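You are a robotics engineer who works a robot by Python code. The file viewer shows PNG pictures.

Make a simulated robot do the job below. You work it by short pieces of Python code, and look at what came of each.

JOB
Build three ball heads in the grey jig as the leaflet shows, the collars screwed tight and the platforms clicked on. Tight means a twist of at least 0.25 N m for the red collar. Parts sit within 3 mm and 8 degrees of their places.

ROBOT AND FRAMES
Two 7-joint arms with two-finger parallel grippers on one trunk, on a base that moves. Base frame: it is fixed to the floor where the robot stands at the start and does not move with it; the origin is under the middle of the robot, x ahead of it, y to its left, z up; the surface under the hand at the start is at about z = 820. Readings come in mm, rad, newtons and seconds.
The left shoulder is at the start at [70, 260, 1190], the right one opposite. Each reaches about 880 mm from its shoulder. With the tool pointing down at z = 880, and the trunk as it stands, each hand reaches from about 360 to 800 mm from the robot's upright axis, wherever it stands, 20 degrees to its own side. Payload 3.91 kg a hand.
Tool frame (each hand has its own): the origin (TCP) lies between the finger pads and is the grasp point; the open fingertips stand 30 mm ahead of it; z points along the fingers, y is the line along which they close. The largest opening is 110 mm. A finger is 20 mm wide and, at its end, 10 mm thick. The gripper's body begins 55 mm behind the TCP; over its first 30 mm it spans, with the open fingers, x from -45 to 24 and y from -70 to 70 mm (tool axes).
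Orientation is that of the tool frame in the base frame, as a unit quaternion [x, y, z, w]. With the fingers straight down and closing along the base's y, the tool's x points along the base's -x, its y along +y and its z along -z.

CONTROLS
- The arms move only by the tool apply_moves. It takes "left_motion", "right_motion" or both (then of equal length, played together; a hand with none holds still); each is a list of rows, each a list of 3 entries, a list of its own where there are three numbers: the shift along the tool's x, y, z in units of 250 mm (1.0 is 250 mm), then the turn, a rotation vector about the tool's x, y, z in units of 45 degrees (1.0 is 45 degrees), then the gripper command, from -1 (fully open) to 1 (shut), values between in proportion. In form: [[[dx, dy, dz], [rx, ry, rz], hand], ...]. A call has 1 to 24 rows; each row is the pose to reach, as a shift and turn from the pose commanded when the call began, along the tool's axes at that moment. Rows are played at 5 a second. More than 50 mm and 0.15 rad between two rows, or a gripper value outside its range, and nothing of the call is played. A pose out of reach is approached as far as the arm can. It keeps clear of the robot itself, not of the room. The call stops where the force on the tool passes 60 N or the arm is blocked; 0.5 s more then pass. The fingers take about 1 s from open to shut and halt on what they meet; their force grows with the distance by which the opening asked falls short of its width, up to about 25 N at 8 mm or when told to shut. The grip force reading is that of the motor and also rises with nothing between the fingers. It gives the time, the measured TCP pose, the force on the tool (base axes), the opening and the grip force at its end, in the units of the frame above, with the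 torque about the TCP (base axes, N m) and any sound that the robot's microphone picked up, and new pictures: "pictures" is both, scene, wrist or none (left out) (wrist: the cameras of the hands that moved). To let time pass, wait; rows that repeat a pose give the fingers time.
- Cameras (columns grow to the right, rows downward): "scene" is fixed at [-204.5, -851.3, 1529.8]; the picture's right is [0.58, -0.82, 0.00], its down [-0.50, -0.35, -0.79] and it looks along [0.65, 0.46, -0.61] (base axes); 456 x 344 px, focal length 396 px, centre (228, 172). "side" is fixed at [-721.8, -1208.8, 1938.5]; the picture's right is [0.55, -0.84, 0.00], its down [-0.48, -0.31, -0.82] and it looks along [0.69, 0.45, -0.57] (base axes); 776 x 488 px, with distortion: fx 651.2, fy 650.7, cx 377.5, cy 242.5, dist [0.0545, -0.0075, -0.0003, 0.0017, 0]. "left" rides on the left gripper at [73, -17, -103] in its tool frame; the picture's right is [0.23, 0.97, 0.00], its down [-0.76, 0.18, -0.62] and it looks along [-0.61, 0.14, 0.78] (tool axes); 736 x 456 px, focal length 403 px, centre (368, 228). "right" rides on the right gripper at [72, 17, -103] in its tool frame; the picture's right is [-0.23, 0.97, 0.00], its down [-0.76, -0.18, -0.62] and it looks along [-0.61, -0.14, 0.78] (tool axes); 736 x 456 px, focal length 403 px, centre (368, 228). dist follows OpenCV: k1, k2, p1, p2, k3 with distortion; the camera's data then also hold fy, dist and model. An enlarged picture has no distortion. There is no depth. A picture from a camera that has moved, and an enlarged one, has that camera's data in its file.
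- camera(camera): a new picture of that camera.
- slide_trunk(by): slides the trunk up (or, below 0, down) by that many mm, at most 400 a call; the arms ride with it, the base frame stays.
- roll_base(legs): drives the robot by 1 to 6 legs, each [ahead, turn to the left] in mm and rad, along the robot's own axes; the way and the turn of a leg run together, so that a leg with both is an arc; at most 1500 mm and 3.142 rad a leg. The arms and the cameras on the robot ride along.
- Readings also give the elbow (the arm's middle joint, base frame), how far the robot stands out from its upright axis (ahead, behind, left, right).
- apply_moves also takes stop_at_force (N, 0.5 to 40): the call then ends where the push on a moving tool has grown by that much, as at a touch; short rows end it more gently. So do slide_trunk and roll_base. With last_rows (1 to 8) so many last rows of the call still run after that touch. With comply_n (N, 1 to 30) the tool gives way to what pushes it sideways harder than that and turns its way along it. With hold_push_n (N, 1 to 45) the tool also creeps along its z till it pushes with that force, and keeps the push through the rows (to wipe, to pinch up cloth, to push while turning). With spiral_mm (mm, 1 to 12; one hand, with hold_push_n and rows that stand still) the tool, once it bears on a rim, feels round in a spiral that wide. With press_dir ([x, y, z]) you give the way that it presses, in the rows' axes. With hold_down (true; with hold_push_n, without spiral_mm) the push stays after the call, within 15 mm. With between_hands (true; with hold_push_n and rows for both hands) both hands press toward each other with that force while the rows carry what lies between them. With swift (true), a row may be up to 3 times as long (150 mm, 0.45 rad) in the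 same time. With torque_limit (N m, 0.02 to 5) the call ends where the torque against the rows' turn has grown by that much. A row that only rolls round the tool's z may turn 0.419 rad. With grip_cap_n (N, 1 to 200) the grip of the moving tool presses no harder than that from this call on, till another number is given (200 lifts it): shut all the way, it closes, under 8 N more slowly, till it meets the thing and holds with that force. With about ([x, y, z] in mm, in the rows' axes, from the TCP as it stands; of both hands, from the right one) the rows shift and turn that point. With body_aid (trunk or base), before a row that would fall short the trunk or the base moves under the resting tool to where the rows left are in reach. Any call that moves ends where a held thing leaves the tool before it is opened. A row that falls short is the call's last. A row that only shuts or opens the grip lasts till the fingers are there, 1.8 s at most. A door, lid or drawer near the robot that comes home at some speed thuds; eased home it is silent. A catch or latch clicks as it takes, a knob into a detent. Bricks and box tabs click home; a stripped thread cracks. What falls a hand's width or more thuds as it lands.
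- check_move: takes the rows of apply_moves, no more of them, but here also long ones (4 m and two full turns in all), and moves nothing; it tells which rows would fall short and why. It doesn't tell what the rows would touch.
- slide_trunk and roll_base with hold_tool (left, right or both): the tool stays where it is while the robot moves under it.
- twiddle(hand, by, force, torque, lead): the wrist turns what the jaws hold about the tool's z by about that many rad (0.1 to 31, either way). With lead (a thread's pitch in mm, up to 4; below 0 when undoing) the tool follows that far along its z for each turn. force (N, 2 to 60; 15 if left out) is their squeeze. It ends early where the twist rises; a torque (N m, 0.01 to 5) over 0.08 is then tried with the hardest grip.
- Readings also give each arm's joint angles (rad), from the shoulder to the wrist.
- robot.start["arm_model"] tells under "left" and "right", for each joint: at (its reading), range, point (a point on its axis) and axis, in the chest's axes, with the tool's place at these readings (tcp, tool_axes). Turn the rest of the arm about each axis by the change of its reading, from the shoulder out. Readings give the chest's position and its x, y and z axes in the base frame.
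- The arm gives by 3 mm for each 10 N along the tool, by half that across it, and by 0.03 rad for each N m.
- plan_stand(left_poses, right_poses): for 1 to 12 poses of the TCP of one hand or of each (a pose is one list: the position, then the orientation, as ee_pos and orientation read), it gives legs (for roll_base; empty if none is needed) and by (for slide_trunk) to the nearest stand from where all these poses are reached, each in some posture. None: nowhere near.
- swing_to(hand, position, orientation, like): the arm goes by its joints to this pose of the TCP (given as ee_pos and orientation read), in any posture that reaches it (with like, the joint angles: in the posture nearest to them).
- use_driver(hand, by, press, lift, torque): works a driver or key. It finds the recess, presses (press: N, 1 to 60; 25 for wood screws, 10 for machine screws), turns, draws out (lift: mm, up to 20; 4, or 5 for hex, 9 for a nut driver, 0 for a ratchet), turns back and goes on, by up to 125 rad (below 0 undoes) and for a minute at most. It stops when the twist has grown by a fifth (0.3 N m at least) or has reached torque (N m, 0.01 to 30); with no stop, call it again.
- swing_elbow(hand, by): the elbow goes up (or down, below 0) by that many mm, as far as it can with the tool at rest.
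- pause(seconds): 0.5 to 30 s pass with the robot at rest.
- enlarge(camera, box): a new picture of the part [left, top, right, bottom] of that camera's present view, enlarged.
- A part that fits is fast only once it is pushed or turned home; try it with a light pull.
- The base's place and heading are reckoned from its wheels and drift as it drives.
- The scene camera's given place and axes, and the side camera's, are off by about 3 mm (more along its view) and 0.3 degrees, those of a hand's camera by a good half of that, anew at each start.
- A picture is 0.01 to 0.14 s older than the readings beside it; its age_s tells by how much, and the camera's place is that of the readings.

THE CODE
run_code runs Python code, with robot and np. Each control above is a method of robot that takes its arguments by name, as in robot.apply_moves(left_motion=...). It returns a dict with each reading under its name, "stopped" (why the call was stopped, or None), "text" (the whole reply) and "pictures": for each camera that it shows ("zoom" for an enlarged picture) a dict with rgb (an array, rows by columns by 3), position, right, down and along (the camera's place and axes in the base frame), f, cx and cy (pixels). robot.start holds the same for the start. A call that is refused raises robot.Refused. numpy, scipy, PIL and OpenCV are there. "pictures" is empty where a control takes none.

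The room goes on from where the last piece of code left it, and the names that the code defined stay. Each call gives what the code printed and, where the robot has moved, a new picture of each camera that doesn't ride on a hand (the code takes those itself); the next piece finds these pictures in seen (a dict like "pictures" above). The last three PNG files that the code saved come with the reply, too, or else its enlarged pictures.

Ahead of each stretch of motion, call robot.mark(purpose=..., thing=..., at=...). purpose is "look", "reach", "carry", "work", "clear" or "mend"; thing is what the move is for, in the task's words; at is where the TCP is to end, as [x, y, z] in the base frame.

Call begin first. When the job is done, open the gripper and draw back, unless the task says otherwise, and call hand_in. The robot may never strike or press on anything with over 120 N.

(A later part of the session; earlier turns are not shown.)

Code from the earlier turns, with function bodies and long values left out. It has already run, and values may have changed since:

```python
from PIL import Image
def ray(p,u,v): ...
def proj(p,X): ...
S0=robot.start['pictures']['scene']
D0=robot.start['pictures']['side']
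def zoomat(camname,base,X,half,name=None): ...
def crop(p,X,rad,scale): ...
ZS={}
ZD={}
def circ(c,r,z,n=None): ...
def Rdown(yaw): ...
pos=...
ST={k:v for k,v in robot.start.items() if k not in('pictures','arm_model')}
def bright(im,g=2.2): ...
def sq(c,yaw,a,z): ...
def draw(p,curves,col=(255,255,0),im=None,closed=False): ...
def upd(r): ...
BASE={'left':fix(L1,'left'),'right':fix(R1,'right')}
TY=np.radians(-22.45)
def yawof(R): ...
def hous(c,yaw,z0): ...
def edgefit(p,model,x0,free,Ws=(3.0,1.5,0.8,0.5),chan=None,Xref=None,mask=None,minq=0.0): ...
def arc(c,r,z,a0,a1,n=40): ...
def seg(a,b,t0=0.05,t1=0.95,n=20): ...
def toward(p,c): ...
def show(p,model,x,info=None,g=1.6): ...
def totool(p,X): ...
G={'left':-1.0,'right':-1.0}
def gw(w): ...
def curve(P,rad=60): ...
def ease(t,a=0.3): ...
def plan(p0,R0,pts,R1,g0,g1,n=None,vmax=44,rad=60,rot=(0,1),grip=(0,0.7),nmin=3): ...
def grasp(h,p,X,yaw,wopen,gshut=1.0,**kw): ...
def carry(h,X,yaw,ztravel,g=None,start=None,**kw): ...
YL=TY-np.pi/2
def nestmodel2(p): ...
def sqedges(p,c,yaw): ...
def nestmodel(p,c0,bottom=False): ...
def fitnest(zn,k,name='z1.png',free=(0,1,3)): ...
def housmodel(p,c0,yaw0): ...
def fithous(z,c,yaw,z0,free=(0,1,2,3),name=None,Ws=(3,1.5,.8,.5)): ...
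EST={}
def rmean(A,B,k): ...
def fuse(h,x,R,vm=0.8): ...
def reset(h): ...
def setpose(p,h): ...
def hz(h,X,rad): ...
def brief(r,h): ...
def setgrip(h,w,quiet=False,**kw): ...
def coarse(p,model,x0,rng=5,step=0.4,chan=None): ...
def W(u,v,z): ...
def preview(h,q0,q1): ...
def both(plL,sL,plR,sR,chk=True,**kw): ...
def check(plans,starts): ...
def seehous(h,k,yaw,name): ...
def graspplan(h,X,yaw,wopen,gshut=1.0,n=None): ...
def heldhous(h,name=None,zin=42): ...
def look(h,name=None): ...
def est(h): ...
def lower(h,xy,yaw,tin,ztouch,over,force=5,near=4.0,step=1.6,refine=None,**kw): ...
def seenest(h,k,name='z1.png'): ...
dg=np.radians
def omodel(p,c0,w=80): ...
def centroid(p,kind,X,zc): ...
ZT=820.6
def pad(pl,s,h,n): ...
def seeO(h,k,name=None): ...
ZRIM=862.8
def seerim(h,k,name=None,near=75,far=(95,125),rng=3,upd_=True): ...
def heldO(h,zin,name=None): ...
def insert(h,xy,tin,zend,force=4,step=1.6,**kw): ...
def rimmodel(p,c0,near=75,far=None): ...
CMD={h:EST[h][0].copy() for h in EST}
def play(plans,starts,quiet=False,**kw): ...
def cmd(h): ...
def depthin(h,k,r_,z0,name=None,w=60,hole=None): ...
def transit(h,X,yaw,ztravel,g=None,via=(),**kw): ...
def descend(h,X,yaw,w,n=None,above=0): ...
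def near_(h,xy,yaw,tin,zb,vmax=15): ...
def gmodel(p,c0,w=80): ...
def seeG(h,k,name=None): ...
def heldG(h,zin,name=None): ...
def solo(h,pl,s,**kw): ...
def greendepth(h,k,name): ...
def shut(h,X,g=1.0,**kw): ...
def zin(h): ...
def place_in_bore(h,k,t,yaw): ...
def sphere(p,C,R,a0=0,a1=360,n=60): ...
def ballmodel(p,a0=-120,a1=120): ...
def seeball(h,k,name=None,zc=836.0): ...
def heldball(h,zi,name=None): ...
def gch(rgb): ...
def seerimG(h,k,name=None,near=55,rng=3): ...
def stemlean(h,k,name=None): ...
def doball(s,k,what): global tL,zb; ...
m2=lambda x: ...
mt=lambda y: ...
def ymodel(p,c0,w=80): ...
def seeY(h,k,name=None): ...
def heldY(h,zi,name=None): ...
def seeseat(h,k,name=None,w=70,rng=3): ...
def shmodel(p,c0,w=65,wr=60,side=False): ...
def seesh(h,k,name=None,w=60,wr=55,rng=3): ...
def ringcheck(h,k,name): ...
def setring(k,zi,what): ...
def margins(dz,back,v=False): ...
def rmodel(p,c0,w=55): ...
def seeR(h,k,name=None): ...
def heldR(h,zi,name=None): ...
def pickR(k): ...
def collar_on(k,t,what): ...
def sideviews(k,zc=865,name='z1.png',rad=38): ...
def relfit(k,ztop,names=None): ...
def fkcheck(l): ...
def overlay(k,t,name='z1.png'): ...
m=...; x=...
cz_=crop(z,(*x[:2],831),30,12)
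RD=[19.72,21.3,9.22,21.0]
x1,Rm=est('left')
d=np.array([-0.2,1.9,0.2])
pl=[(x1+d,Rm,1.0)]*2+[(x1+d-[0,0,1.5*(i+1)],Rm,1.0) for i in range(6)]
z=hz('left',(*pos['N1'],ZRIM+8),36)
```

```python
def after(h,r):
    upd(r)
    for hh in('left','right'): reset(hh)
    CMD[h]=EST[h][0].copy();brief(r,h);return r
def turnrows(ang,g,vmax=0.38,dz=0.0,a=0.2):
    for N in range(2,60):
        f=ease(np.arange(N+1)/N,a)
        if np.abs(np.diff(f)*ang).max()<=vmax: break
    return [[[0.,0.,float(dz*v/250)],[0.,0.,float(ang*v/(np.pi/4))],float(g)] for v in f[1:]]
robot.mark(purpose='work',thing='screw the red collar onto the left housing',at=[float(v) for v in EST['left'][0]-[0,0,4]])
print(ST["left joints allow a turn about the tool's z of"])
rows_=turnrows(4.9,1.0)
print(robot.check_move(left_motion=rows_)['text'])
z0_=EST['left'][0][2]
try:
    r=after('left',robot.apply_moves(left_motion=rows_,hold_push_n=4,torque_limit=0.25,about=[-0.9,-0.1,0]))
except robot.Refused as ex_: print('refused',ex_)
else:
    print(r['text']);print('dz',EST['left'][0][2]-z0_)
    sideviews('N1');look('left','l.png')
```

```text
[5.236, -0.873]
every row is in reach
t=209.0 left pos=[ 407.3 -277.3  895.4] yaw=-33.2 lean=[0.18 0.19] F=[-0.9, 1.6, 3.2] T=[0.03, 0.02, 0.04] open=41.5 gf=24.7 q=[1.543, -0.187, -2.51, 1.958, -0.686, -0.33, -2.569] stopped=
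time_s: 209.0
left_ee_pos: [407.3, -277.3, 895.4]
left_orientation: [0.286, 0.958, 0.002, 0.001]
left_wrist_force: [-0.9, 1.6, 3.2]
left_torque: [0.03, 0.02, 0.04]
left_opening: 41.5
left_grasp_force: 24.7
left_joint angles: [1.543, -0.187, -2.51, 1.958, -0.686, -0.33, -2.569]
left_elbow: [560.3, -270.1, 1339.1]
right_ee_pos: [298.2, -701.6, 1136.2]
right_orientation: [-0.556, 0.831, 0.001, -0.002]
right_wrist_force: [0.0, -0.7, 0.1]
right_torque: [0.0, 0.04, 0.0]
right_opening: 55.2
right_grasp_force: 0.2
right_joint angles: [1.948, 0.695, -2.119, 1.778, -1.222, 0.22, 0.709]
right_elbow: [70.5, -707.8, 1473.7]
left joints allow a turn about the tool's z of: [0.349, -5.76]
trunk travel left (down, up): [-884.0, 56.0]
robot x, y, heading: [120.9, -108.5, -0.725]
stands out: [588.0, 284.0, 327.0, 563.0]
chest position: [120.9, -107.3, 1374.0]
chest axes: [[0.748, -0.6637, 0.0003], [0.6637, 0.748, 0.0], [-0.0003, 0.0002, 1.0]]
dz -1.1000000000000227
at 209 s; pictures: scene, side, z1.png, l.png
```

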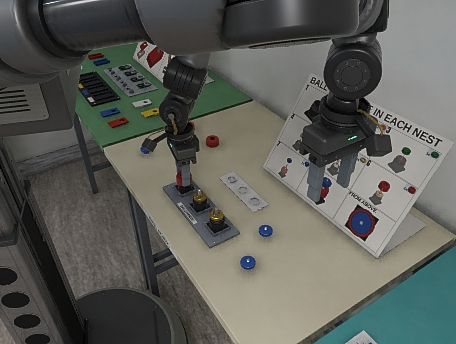

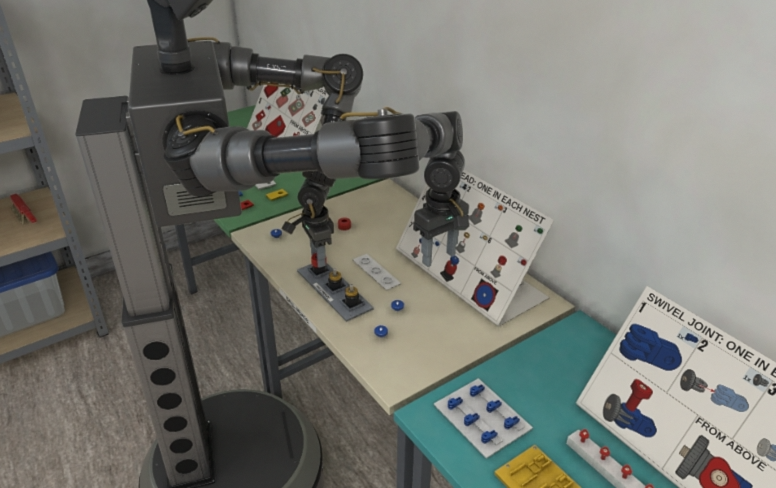

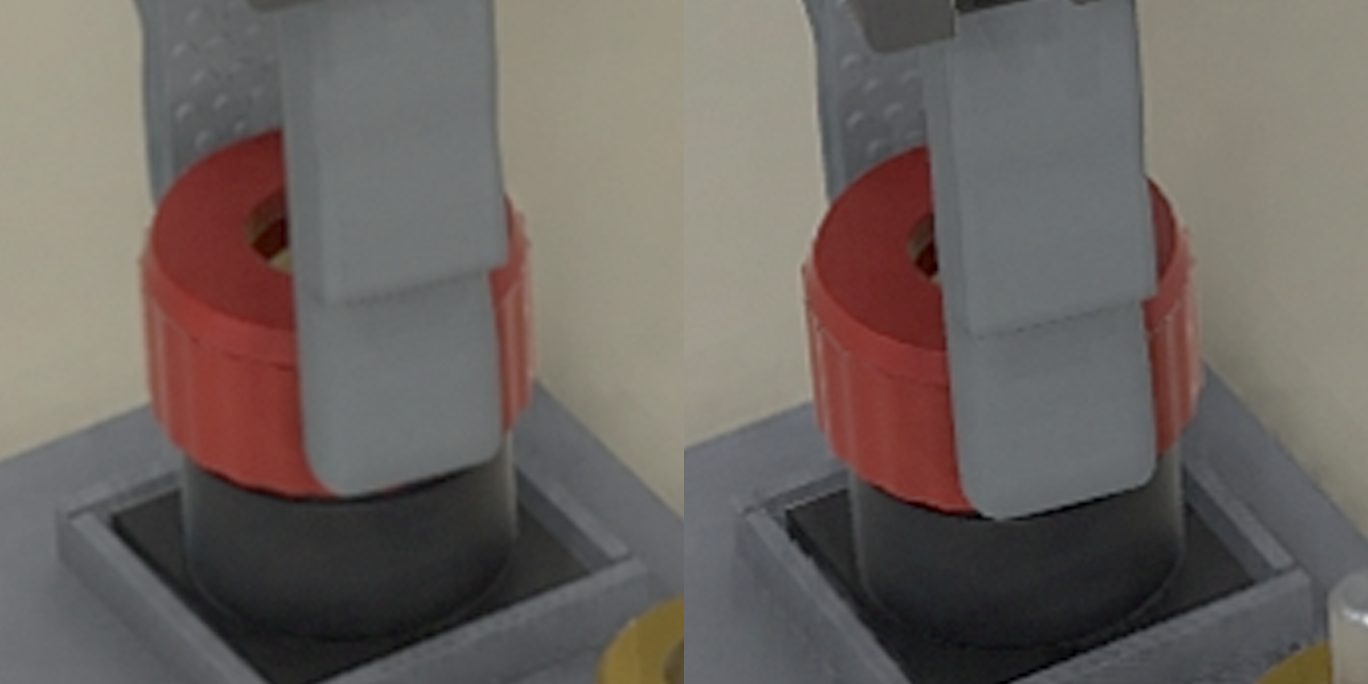

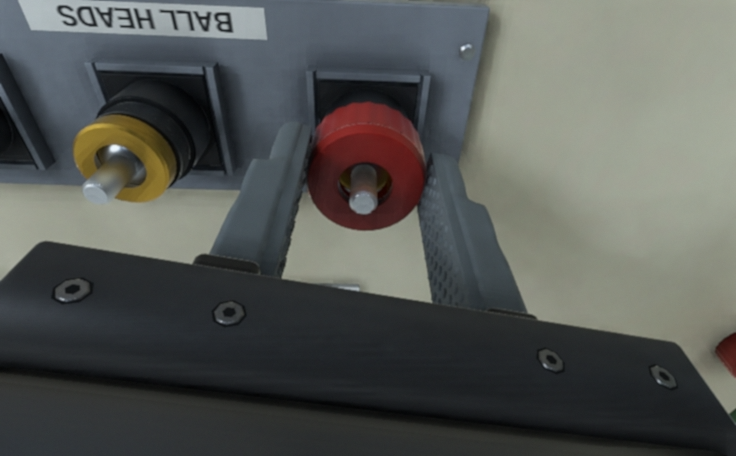

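```python
def collardepth(h,name=None):
    """stem top above the collar's top, from the hand camera, and the collar's place in the tool"""
    p=look(h);X=p['tcp']+p['R']@[0,0,36.7];z=hz(h,X+[0,0,20],30);m=rmodel(z,X,w=48);m4=lambda x:m(x)[:3]
    x=coarse(z,m4,[*X]+RD,rng=3,step=0.3);x,info=edgefit(z,m4,x,[0,1,2],Ws=(.7,.4));zt=x[2]+RD[1];a=toward(z,x)
    mt=lambda y:[(circ(y[:2],3.25,y[2],40),0),(arc(y[:2],4.1,y[2]-0.8,a+dg(110),a+dg(250),20),0)]
    best=None
    for dz in np.arange(4,17,1.0):
        y,i2=edgefit(z,mt,[*x[:2],zt+dz],[0,1],Ws=(.4,.3));sc=i2['rms']+0.3*(1-i2['n']/i2['N'])+0.05*np.linalg.norm(y[:2]-x[:2])
        if best is None or sc<best[0]: best=(sc,y)
    y=best[1];o,d=ray(z,*proj(z,y));e1=np.array([np.cos(a),np.sin(a)]);s=((x[:2]-o[:2])@e1)/(d[:2]@e1);P=o+s*d
    print('collar in tool',totool(z,x[:3]),'stem above collar top',round(P[2]-zt,2),'stem across',round((P[:2]-x[:2])@[-e1[1],e1[0]],2))
    if name: Image.fromarray(draw(z,[c for c,_ in mt(y)],im=show(z,m4,x,None,1.4))).save(name)
    return totool(z,x[:3]),P[2]-zt
def regrip(h,back,shift,cap):
    s_=[float(v)/250 for v in shift];go=gw(52)
    rows_=[[s_,[0.,0.,0.],go]]+[[s_,w[1],go] for w in turnrows(-back,go,vmax=0.41,a=0.15)]
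    rows_.append([s_,rows_[-1][1],1.0])
    r=upd(robot.apply_moves(**{h+'_motion':rows_},grip_cap_n=cap));G[h]=1.0;reset(h);CMD[h]=EST[h][0].copy()
    assert not r['stopped'] and 39<r[h+'_opening']<44,r['text'];return r
def stroke(h,ang,limit,vmax=0.38,push=3):
    z0_=EST[h][0][2];y0=yawof(EST[h][1])
    r=after(h,robot.apply_moves(**{h+'_motion':turnrows(ang,1.0,vmax)},hold_push_n=push,torque_limit=limit))
    print('   dz',round(EST[h][0][2]-z0_,1),'turned',round((y0-yawof(EST[h][1]))%(2*np.pi),2),r['stopped']);return r
t,d0=collardepth('left')
r=regrip('left',4.9,[-0.9,-0.1,-1.0],11);brief(r,'left')
t,d1=collardepth('left','z1.png')
r=stroke('left',4.9,0.15)
t,d2=collardepth('left','z2.png')
```

```text
collar in tool [-1.06 -0.31 37.21] stem above collar top 16.03 stem across 0.04
t=213.6 left pos=[ 407.8 -279.4  895.6] yaw=-112.3 lean=[0.1  0.06] F=[0.3, -0.1, 0.1] T=[-0.03, -0.02, 0.01] open=42.7 gf=9.9 q=[1.223, 0.087, -1.995, 1.911, -1.257, -0.476, 2.159] stopped=
collar in tool [ 2.14 -0.45 36.69] stem above collar top 11.86 stem across -0.25
t=217.3 left pos=[ 407.8 -279.3  895.3] yaw=-33.2 lean=[0.1  0.33] F=[2.6, 1.9, 1.4] T=[0.1, -0.06, 0.05] open=42.7 gf=10.0 q=[1.491, -0.122, -2.417, 1.946, -0.796, -0.349, -2.609] stopped=
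   dz -0.3 turned 4.9 None
collar in tool [ 1.8  -0.4  36.45] stem above collar top 5.01 stem across -0.48
at 217 s; pictures: scene, side, z1.png, z2.png
```

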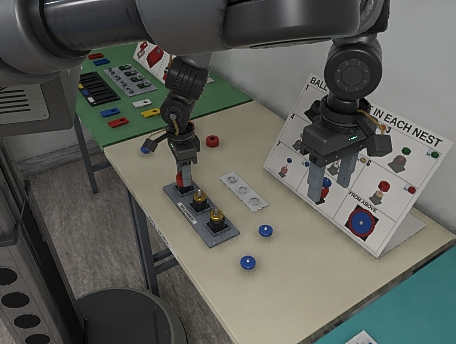

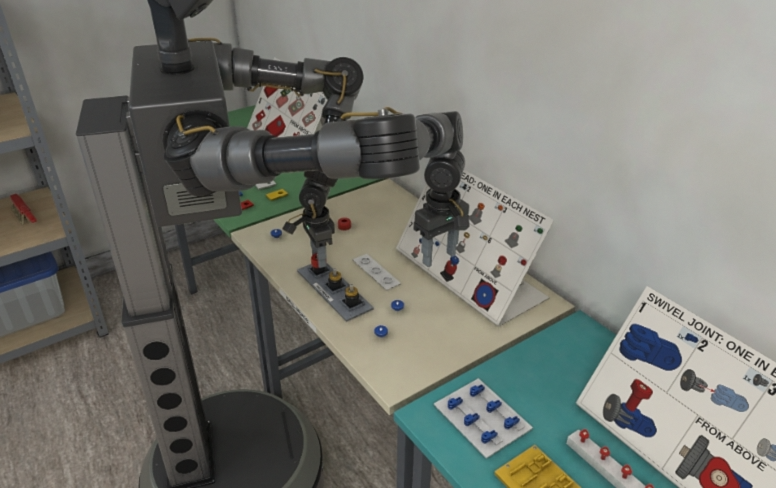

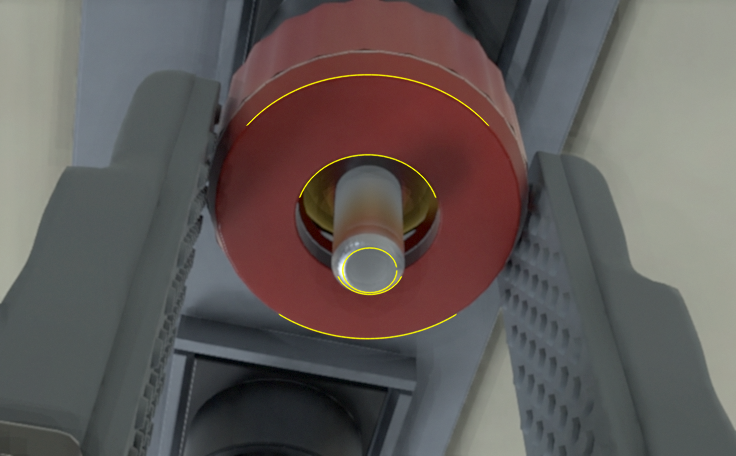

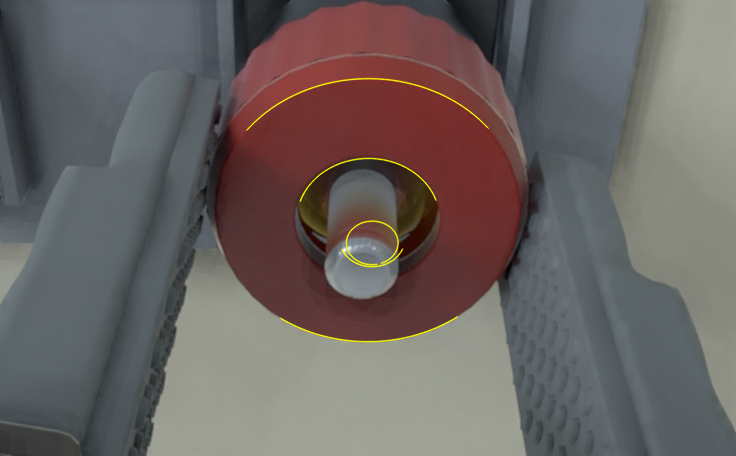

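```python
sideviews('N1')
print(r['text'])
```

```text
time_s: 217.3
left_ee_pos: [407.8, -279.3, 895.3]
left_orientation: [0.286, 0.958, 0.003, 0.0]
left_wrist_force: [2.6, 1.9, 1.4]
left_torque: [0.1, -0.06, 0.05]
left_opening: 42.7
left_grasp_force: 10.0
left_joint angles: [1.491, -0.122, -2.417, 1.946, -0.796, -0.349, -2.609]
left_elbow: [576.5, -257.6, 1321.8]
right_ee_pos: [298.7, -702.0, 1135.9]
right_orientation: [-0.556, 0.831, 0.001, -0.002]
right_wrist_force: [0.5, 0.8, -0.9]
right_torque: [0.0, 0.01, -0.01]
right_opening: 55.2
right_grasp_force: 0.0
right_joint angles: [1.948, 0.695, -2.119, 1.778, -1.222, 0.22, 0.709]
right_elbow: [71.9, -708.4, 1473.4]
left joints allow a turn about the tool's z of: [0.349, -5.76]
trunk travel left (down, up): [-884.0, 56.0]
robot x, y, heading: [120.9, -108.5, -0.725]
stands out: [588.0, 284.0, 323.0, 563.0]
chest position: [121.6, -107.4, 1374.5]
chest axes: [[0.748, -0.6637, -0.0002], [0.6637, 0.748, 0.0], [0.0001, -0.0001, 1.0]]
at 217 s; pictures: z1.png
```

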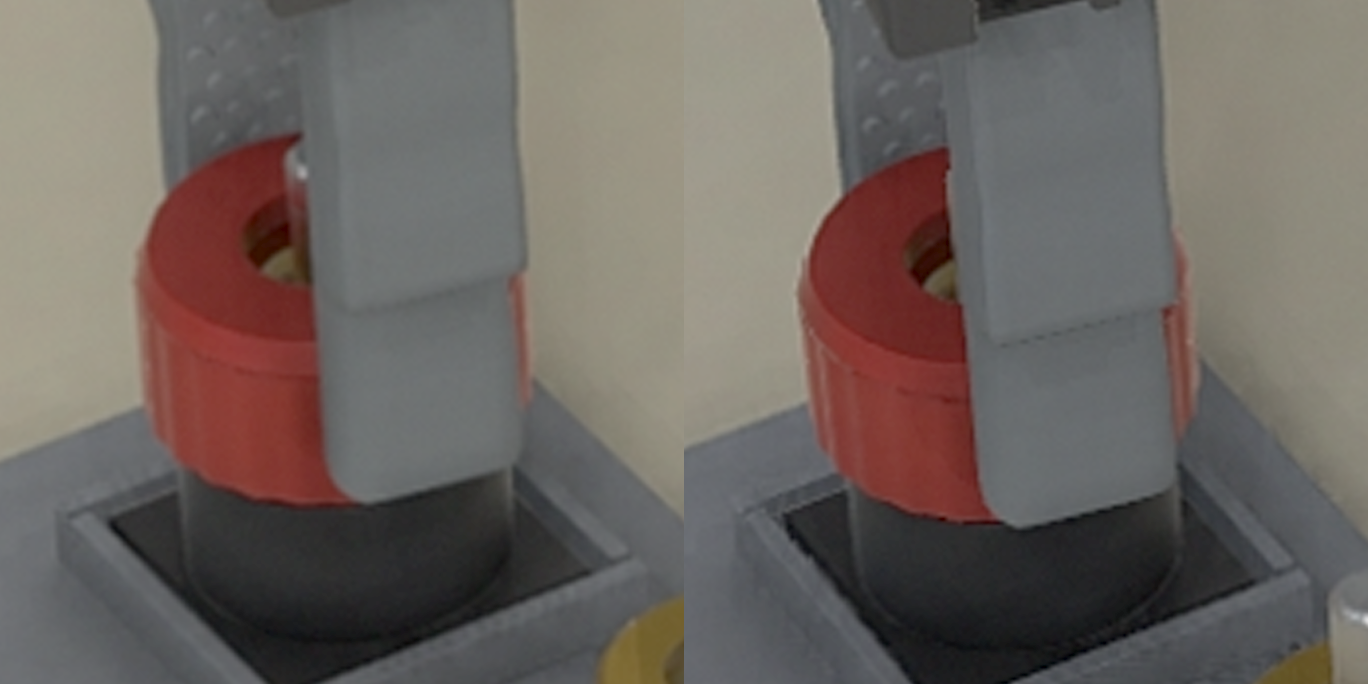

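```python
def collarin(h):
    p=look(h);X=p['tcp']+p['R']@[0,0,36.7];z=hz(h,X+[0,0,20],30);m=rmodel(z,X,w=48);m4=lambda x:m(x)[:3]
    x=coarse(z,m4,[*X]+RD,rng=4,step=0.3);x,info=edgefit(z,m4,x,[0,1,2],Ws=(.7,.4));t=totool(z,x[:3])-[0,-0.3,0]
    print('   collar in tool',t,round(info['rms'],3));return t
def regrip(h,back,cap,zaim=36.0):
    t=collarin(h);s_=[float(t[0]/250),float(t[1]/250),-0.8/250];go=gw(53)
    rows_=[[s_,[0.,0.,0.],go]]+[[s_,w[1],go] for w in turnrows(-back,go,vmax=0.41,a=0.15)]
    r=upd(robot.apply_moves(**{h+'_motion':rows_}));G[h]=go;reset(h);assert not r['stopped'],r['text']
    t=collarin(h);assert np.linalg.norm(t[:2])<4.5
    s_=[float(t[0]/250),float(t[1]/250),float(np.clip(t[2]-zaim,-1.5,1.5)/250)]
    rows_=([[s_,[0.,0.,0.],go]] if np.linalg.norm(t[:2])>0.5 else [])+[[s_,[0.,0.,0.],1.0]]
    r=upd(robot.apply_moves(**{h+'_motion':rows_},grip_cap_n=cap));G[h]=1.0;reset(h);CMD[h]=EST[h][0].copy()
    assert not r['stopped'] and 39<r[h+'_opening']<44,r['text'];return collarin(h)
def stroke(h,ang,limit,t=None,vmax=0.38,push=3):
    z0_=EST[h][0][2];y0=yawof(EST[h][1]);kw={} if t is None else {'about':[float(t[0]),float(t[1]),0.]}
    r=after(h,robot.apply_moves(**{h+'_motion':turnrows(ang,1.0,vmax)},hold_push_n=push,torque_limit=limit,**kw))
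    print('   dz',round(EST[h][0][2]-z0_,1),'turned',round((y0-yawof(EST[h][1]))%(2*np.pi),2),r['stopped']);return r
t=regrip('left',4.9,11)
r=stroke('left',4.9,0.15,t)
sideviews('N1')
```

```text
collar in tool [ 1.78 -0.09 36.47] 0.024
   collar in tool [ 0.83  1.12 36.13] 0.035
   collar in tool [ 0.84 -0.21 35.88] 0.035
t=225.9 left pos=[ 409.1 -277.7  893.4] yaw=-33.2 lean=[0.03 0.11] F=[1.2, 0.0, 3.0] T=[-0.11, 0.05, -0.01] open=42.0 gf=9.3 q=[1.48, -0.113, -2.412, 1.944, -0.805, -0.36, -2.616] stopped=
   dz -1.3 turned 4.9 None
at 226 s; pictures: scene, side, z1.png
```

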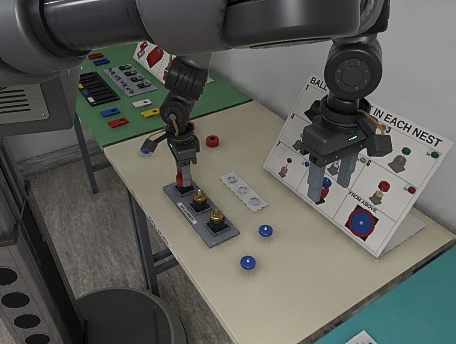

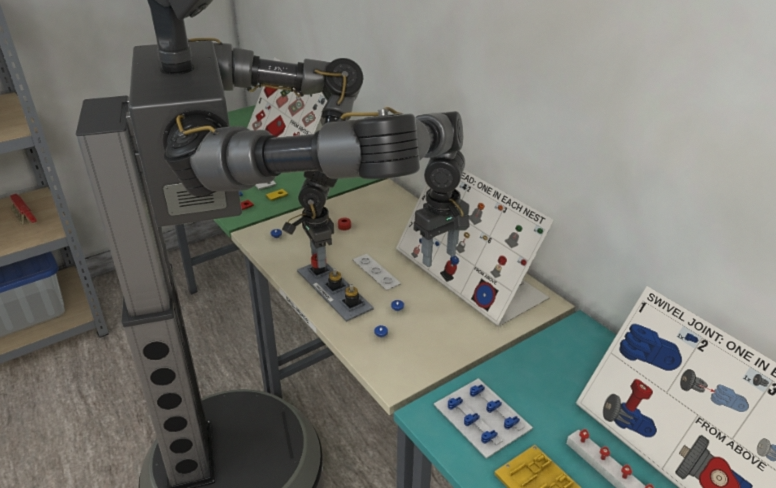

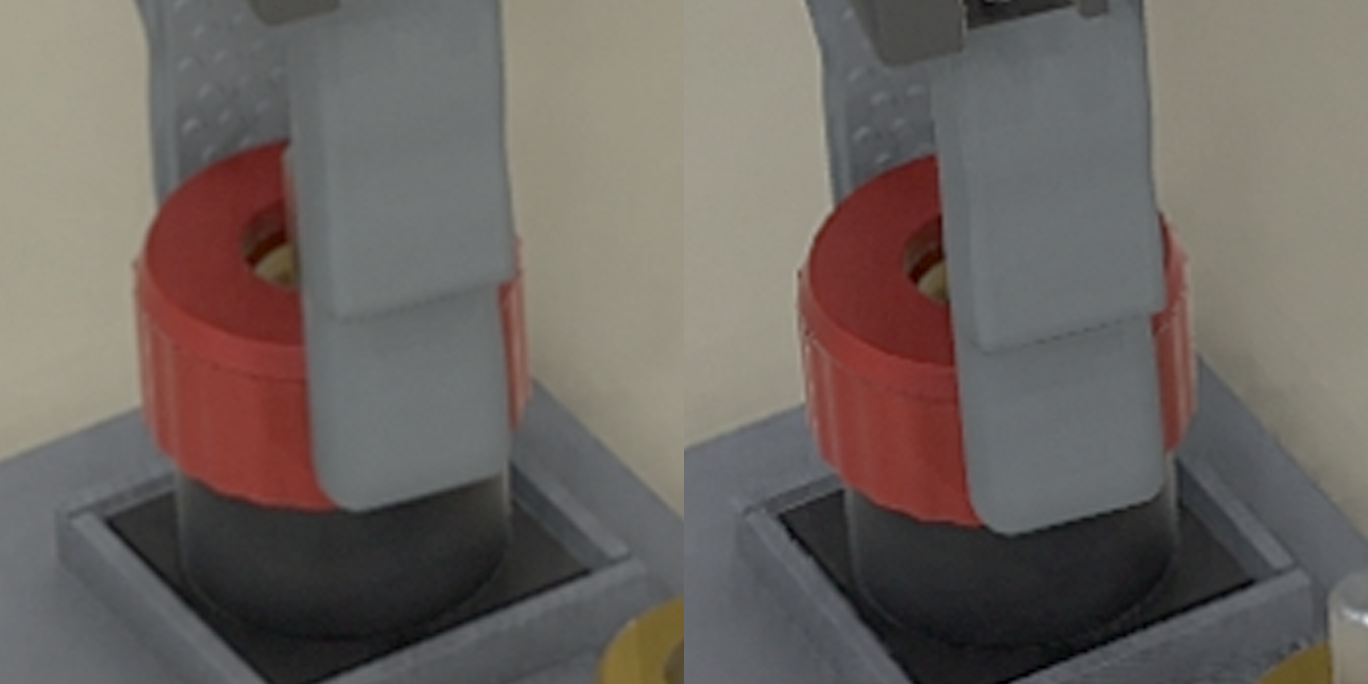

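```python
t=regrip('left',4.9,11)
r=stroke('left',4.9,0.15,t,vmax=0.33)
sideviews('N1');look('left');z=hz('left',(*pos['N1'],ZRIM+12),32);Image.fromarray(bright(z['rgb'],1.4)).save('z3.png')
```

```text
collar in tool [ 0.56 -0.   36.37] 0.032
   collar in tool [ 0.44  0.56 35.32] 0.036
   collar in tool [ 0.37 -0.23 36.07] 0.042
t=235.2 left pos=[ 406.5 -276.6  892.5] yaw=-33.0 lean=[-0.08  0.14] F=[-0.4, -3.3, 2.9] T=[-0.09, -0.01, 0.05] open=42.2 gf=9.0 q=[1.51, -0.143, -2.463, 1.951, -0.738, -0.349, -2.595] stopped=
   dz -1.0 turned 4.9 None
at 235 s; pictures: scene, side, z1.png, z3.png
```

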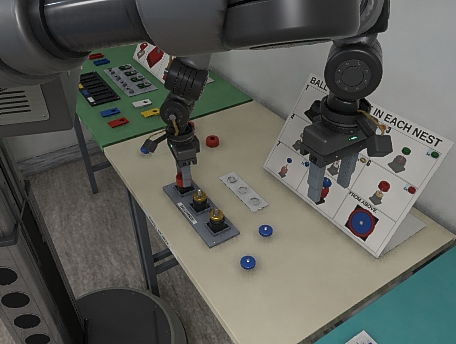

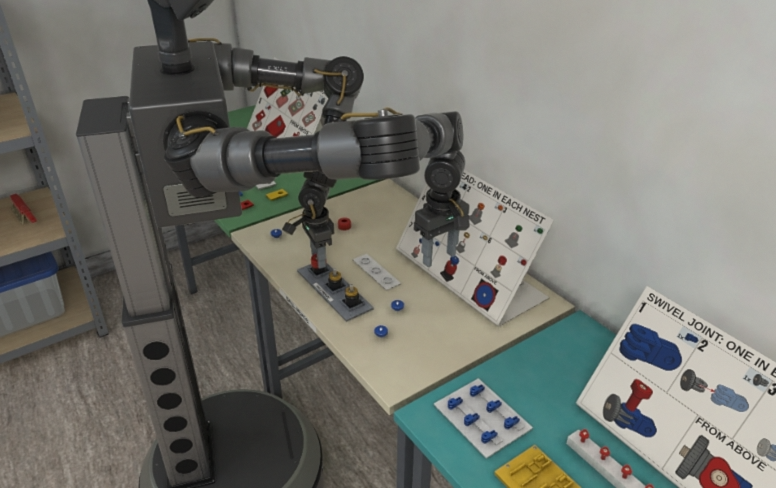

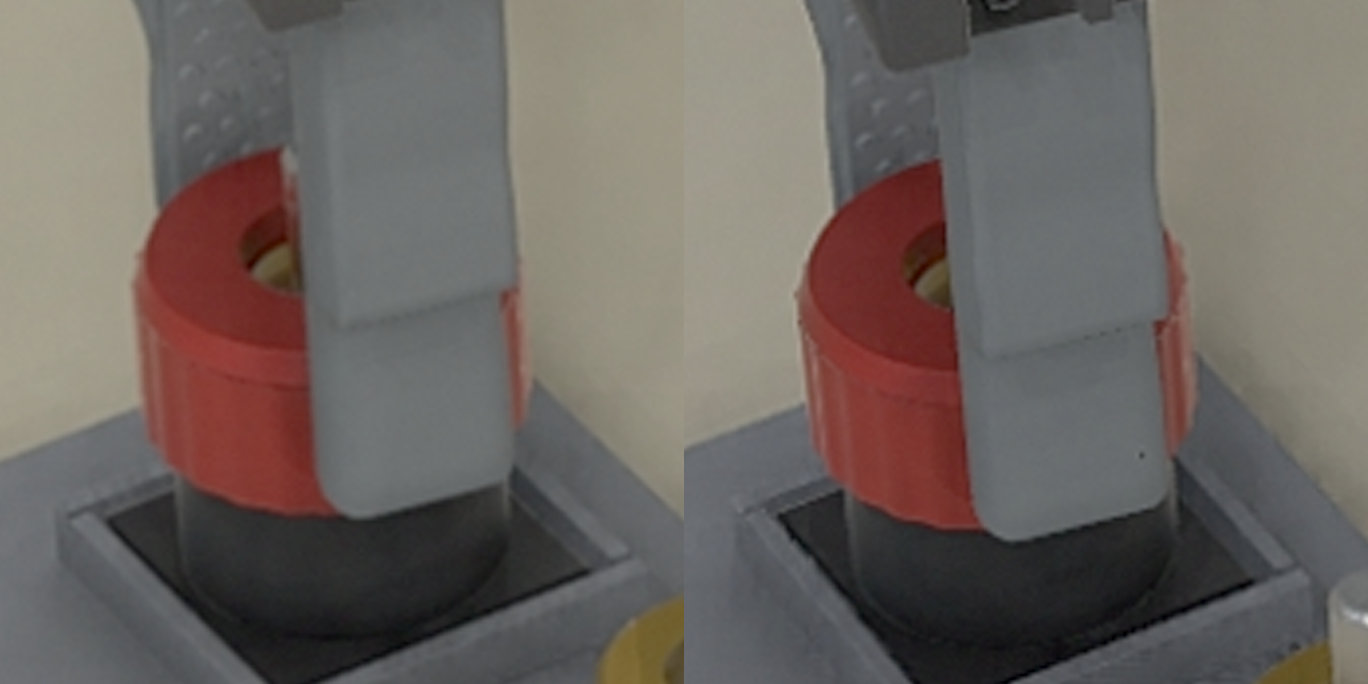

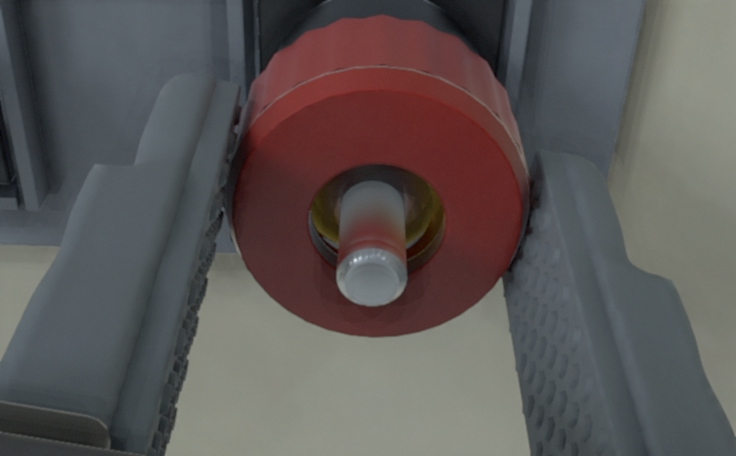

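```python
t=regrip('left',4.9,11)
r=stroke('left',4.9,0.15,t,vmax=0.3)
sideviews('N1');look('left');z=hz('left',(*pos['N1'],ZRIM+12),32);Image.fromarray(bright(z['rgb'],1.4)).save('z3.png')
```

```text
collar in tool [ 0.77  0.02 36.26] 0.038
   collar in tool [-0.4   0.64 35.25] 0.035
   collar in tool [-0.72 -0.19 35.92] 0.036
t=243.2 left pos=[ 407.9 -275.6  890.8] yaw=81.7 lean=[0.11 0.4 ] F=[0.0, 0.3, 0.2] T=[0.03, -0.02, -0.1] open=42.2 gf=10.9 q=[1.398, -0.033, -2.281, 1.934, -0.958, -0.394, -0.656] stopped=stopped in row 13 (left hand): the torque grew by the amount asked; the commanded pose is 
   dz -1.1 turned 2.9 stopped in row 13 (left hand): the torque grew by the amount asked; the commanded pose is now the measured one
at 243 s; pictures: scene, side, z1.png, z3.png
```

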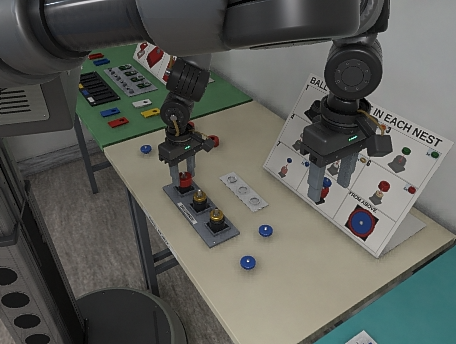

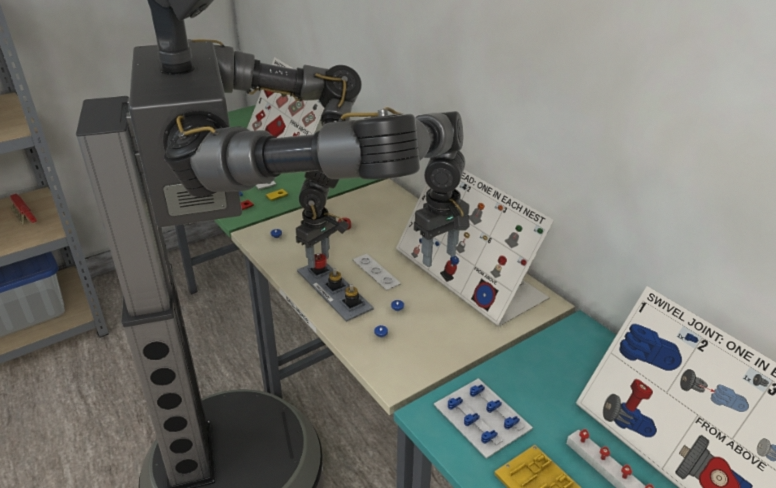

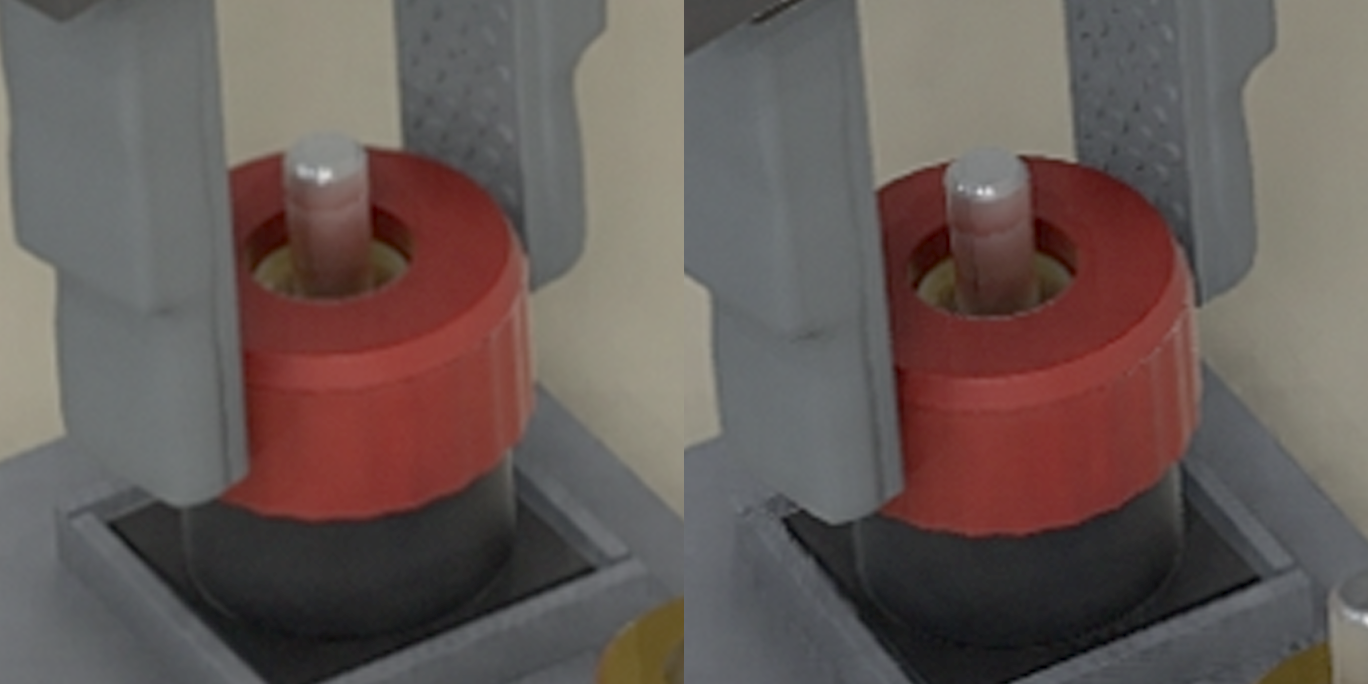

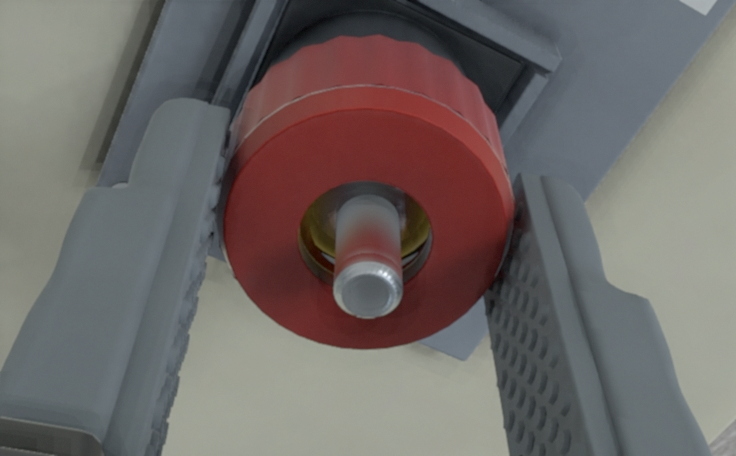

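```python
def tighten(h,step=0.02,n=24,aim=0.38):
    r=upd(robot.apply_moves(**{h+'_motion':[[[0.,0.,0.],[0.,0.,0.],1.0]]},grip_cap_n=200));reset(h)
    T0=r[h+'_torque'][2];y0=yawof(EST[h][1]);print('   start torque',T0,'grip',r[h+'_grasp_force'])
    rows_=[[[0.,0.,0.],[0.,0.,float(step*(i+1)/(np.pi/4))],1.0] for i in range(n)]
    r=after(h,robot.apply_moves(**{h+'_motion':rows_},torque_limit=float(max(0.1,aim-T0))))
    print('   turned',round((y0-yawof(EST[h][1])+1)%(2*np.pi)-1,3),r['stopped']);return r
r=tighten('left');print(r['text'])
```

```text
start torque 0.01 grip 23.8
t=248.4 left pos=[ 407.9 -276.   890.9] yaw=71.6 lean=[0.33 0.52] F=[0.2, 0.6, 1.6] T=[-0.01, 0.01, 0.02] open=41.7 gf=24.2 q=[1.353, 0.002, -2.206, 1.925, -1.042, -0.414, -0.853] stopped=stopped in row 11 (left hand): the torque grew by the amount asked; the commanded pose is 
   turned 0.177 stopped in row 11 (left hand): the torque grew by the amount asked; the commanded pose is now the measured one
time_s: 248.4
left_ee_pos: [407.9, -276.0, 890.9]
left_orientation: [-0.585, 0.811, 0.002, 0.005]
left_wrist_force: [0.2, 0.6, 1.6]
left_torque: [-0.01, 0.01, 0.02]
left_opening: 41.7
left_grasp_force: 24.2
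left_joint angles: [1.353, 0.002, -2.206, 1.925, -1.042, -0.414, -0.853]
left_elbow: [605.9, -221.5, 1274.1]
right_ee_pos: [298.3, -702.2, 1136.0]
right_orientation: [-0.556, 0.831, 0.001, -0.002]
right_wrist_force: [-0.2, 0.1, 0.5]
right_torque: [0.03, 0.01, 0.02]
right_opening: 55.2
right_grasp_force: 0.2
right_joint angles: [1.95, 0.695, -2.119, 1.78, -1.223, 0.222, 0.709]
right_elbow: [71.7, -707.5, 1471.6]
left joints allow a turn about the tool's z of: [2.269, -3.84]
trunk travel left (down, up): [-883.0, 57.0]
robot x, y, heading: [120.9, -108.6, -0.725]
stands out: [588.0, 284.0, 329.0, 564.0]
chest position: [122.1, -109.1, 1373.7]
chest axes: [[0.7479, -0.6638, -0.0001], [0.6638, 0.7479, 0.0002], [-0.0001, -0.0002, 1.0]]
stopped in row 11 (left hand): the torque grew by the amount asked; the commanded pose is now the measured one
at 248 s; pictures: scene, side
```

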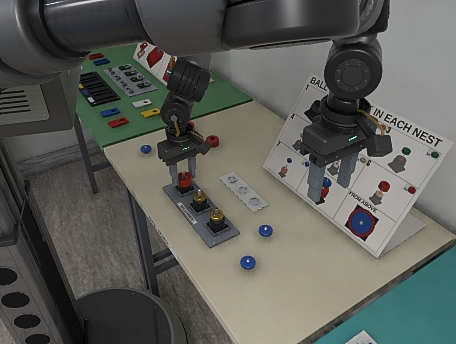

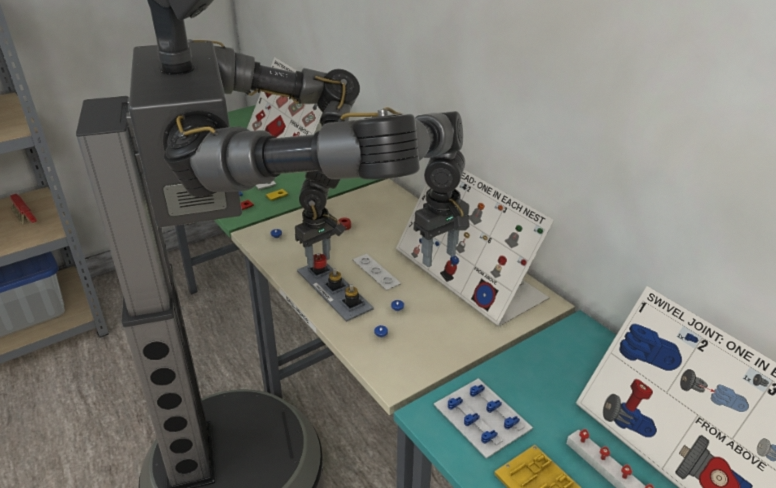

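```python
def holdtorque(h,a=0.035):
    y0=yawof(EST[h][1]);rows_=[[[0.,0.,0.],[0.,0.,float(v/(np.pi/4))],1.0] for v in(a/2,a,a,a)]
    r=after(h,robot.apply_moves(**{h+'_motion':rows_},torque_limit=0.6))
    print('   turned',round((y0-yawof(EST[h][1])+1)%(2*np.pi)-1,3),'twist',r[h+'_torque'][2],[k for k in r if 'sound' in k or 'heard' in k]);return r
r=holdtorque('left')
```

```text
t=249.7 left pos=[ 408.1 -276.   890.9] yaw=70.2 lean=[0.24 0.45] F=[-0.46, 0.7, 0.6] T=[-0.01, 0.03, 0.4] open=41.7 gf=23.9 q=[1.353, 0.003, -2.208, 1.923, -1.038, -0.412, -0.881] stopped=
   turned 0.024 twist 0.4 []
at 250 s; pictures: scene, side
```

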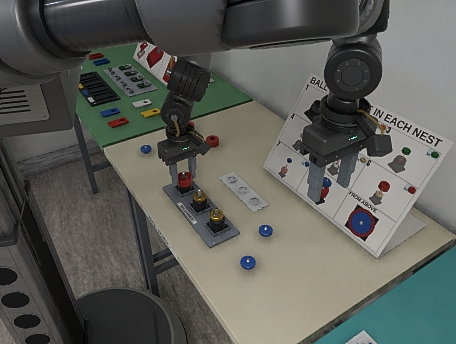

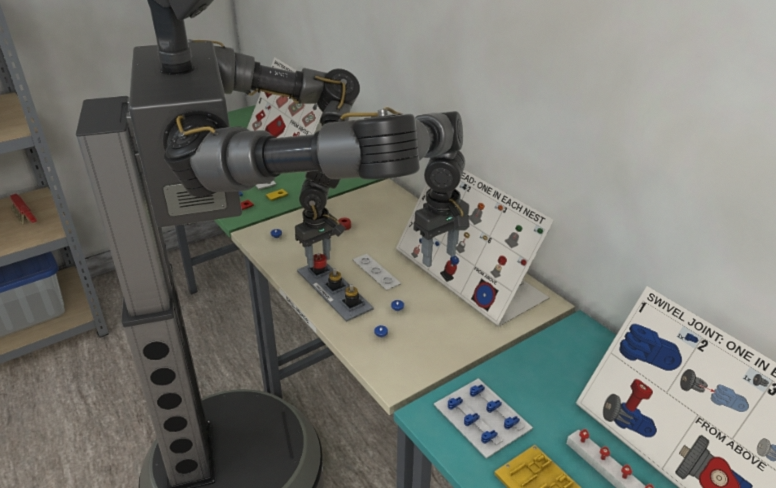

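```python
robot.mark(purpose='clear',thing='red collar on the left housing',at=[float(v) for v in EST['left'][0]])
setgrip('left',60,quiet=True)
look('left');z=hz('left',(*pos['N1'],ZRIM+14),32);Image.fromarray(bright(z['rgb'],1.4)).save('z3.png')
def pickR(k,yaw):
    robot.mark(purpose='reach',thing='red collar',at=[*map(float,pos[k]),856.0])
    solo('left',*transit('left',(*pos[k],912),yaw,940,g=64,vmax=36,rad=30,rot=(0.12,0.95)))
    x=seeR('left',k,'z1.png');XL=np.r_[x[:2],ZT+35.5]
    solo('left',*descend('left',XL,yaw,56,n=6,above=0.5),quiet=True)
    t=collarin('left')
    x0,R0=est('left');X=x0+R0@np.r_[t[:2],0]
    print('   centring',X-x0);assert np.linalg.norm(X-x0)<4
    r=play({'left':([(X,R0,G['left'])] if np.linalg.norm(X-x0)>0.5 else [])+[(X,R0,1.0)]},{'left':(x0,R0)})
    assert 38<r['left_opening']<43.5
    t=collarin('left');print('   zin by reading',zin('left'));return t
YF=TY+np.pi
tL=pickR('R2',YF)
```

```text
check: 16 rows; every row is in reach ; min hand gap 440
t=254.2 left pos=[ 639.7 -197.5  913.9] yaw=157.5 lean=[0.16 0.2 ] F=[-0.3, -0.3, 0.7] T=[0.0, 0.0, 0.01] open=64.0 gf=0.0 q=[1.431, 0.625, -2.117, 1.815, -0.983, -0.257, -0.093] stopped=
     resid left [0.2 0.  1.9] vs cmd [0.2 0.  1.9]
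R2 [ 642.88 -196.24] free z [ 642.81 -196.24  820.43] 0.095 175
check: 6 rows; every row is in reach ; min hand gap 609
     resid left [ 0.32 -0.36 -0.6 ] vs cmd [ 0.32 -0.36 -0.6 ]
   collar in tool [ 0.63 -0.49 34.76] 0.02
   centring [0.77 0.21 0.  ]
t=257.2 left pos=[ 643.3 -196.2  856.3] yaw=157.3 lean=[ 0.16 -0.38] F=[-0.2, -0.8, -0.1] T=[0.01, 0.02, 0.02] open=41.8 gf=25.1 q=[1.312, 0.586, -2.143, 1.658, -0.866, -0.274, -0.204] stopped=
     resid left [-0.67  0.19  0.3 ] vs cmd [-0.45 -0.06 -0.12]
   collar in tool [ 0.04 -0.19 34.98] 0.031
   zin by reading 35.75400000000002
at 257 s; pictures: scene, side, z3.png, z1.png
```

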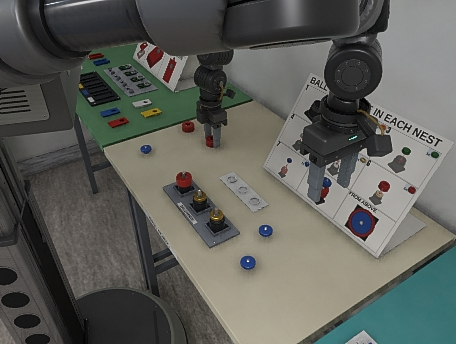

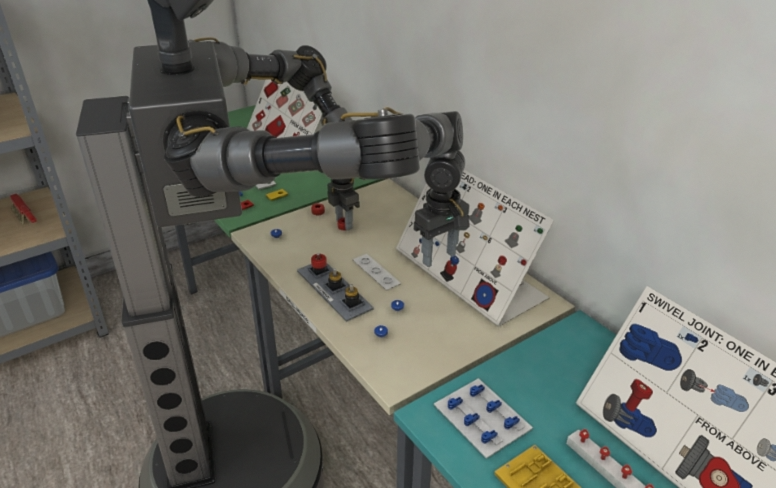

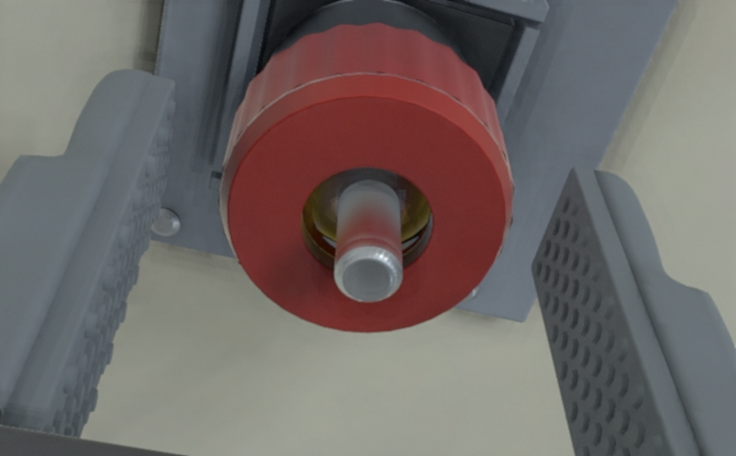

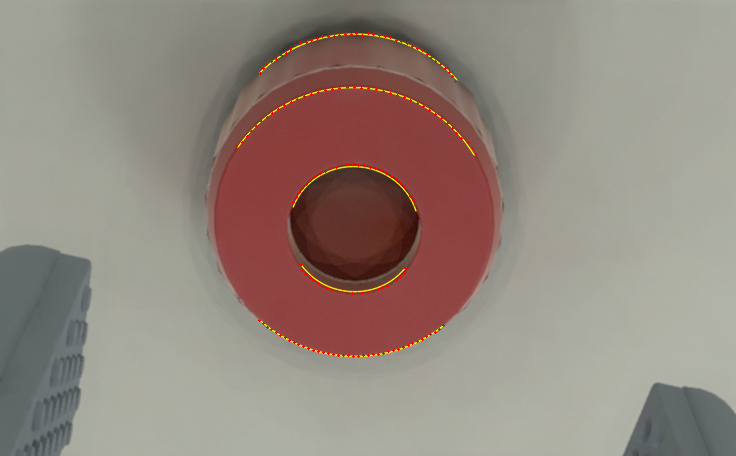

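```python
def sideacross(k,C,name=None):
    """offset housing - collar across the side camera's view; C is the collar's bottom centre as estimated"""
    out=[];ims=[];c=np.array(pos[k])
    for c_,b_,hf,bias in(('side',D0,40,(3.0,2.6)),('scene',S0,28,(-0.2,3.0))):
        z=crop(zoomat(c_,b_,(*c,868),hf),(*c,868),44,6);a=toward(z,c)
        def hm(x):
            o=[(arc(x[:2],18.44,x[2]+5,a-dg(50),a+dg(50)),0)]
            for s_ in(np.pi/2,-np.pi/2):
                P=np.r_[x[:2]+18.44*np.array([np.cos(a+s_),np.sin(a+s_)]),x[2]];o.append((seg(P+[0,0,12],P+[0,0,22],n=40),1))
            return o
        xh=coarse(z,hm,[*(c+bias),829.0],rng=2.4,step=0.3);xh,i1=edgefit(z,hm,xh,[0,1],Ws=(.8,.6))
        mc=lambda x:[(arc(x[:2],9.2,x[2],a-dg(85),a+dg(85),30),0),(arc(x[:2],19.65,x[2],a-dg(30),a+dg(60),30),0),(arc(x[:2],19.65,x[2],a+dg(135),a+dg(215),30),0)]
        xc=coarse(z,mc,[*(C[:2]+bias),C[2]+21.3],rng=5,step=0.3);xc,i2=edgefit(z,mc,xc,[0,1],Ws=(.8,.6))
        e2=np.array([-np.sin(a),np.cos(a)]);out.append((e2,(xh[:2]-xc[:2])@e2));ims.append(draw(z,[q for q,_ in hm(xh)],im=show(z,mc,xc,None,1.5)))
    if name: Image.fromarray(np.hstack(ims)).save(name)
    return out
def collar_near(k,t,what):
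    robot.mark(purpose='carry',thing='red collar to the '+what+' housing',at=[*map(float,pos[k]),896])
    solo('left',*transit('left',(*pos[k],942),YL,948,vmax=36,rad=30,rot=(0.1,0.9)))
    t=collarin('left')+[0,-0.3,0];p0=np.array(pos[k])
    xy=seesh('left',k,None,w=60,wr=0);assert np.linalg.norm(xy-p0)<2.8
    near_('left',xy+0.4*Rdown(YL)[:2,0],YL,t,ZRIM+14)
    xy2=seesh('left',k,'z2.png',w=38,wr=0);assert np.linalg.norm(xy2-xy)<2.5
    x0,R0=EST['left'][:2];C=x0+R0@t;d=xy2-C[:2];a=toward(BASE['left'],xy2);e1=np.array([np.cos(a),np.sin(a)]);e2=np.array([-e1[1],e1[0]])
    so=sideacross(k,C,'z1.png');print('hand',d,'side says',[round(v,2) for e_,v in so],'hand predicts',[round(d@e_,2) for e_,v in so])
    A=np.array([e1/0.6,e2/0.3]+[e_/0.45 for e_,v in so]);b=np.array([(d@e1+0.4)/0.6,d@e2/0.3]+[v/0.45 for e_,v in so])
    dd=np.linalg.lstsq(A,b,rcond=None)[0];print('fused offset',dd);return t,C[:2]+dd
tL,xy=collar_near('N2',tL,'middle')
```

```text
check: 17 rows; every row is in reach ; min hand gap 353
t=261.1 left pos=[ 377.  -359.4  941.5] yaw=-112.6 lean=[0.03 0.16] F=[-0.1, 0.2, -0.5] T=[0.0, -0.02, 0.01] open=41.8 gf=24.6 q=[1.379, -0.119, -1.965, 1.765, -1.243, -0.253, 2.211] stopped=
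     resid left [ 1.8 -2.2 -0.5] vs cmd [ 1.8 -2.2 -0.5]
   collar in tool [ 0.24 -0.07 34.74] 0.057
housing N2 [ 375.82 -357.33] moved [ 0.62 -0.13] 0.028 90 90
     resid left [-0.63 -3.28  0.56] vs cmd [-0.63 -3.28  0.56]
housing N2 [ 374.75 -358.1 ] moved [-0.45 -0.9 ] 0.021 90 90
hand [-0.57  1.98] side says [np.float64(-3.75), np.float64(-2.11)] hand predicts [np.float64(-1.91), np.float64(-1.88)]
fused offset [-0.54  3.02]
at 262 s; pictures: scene, side, z2.png, z1.png
```

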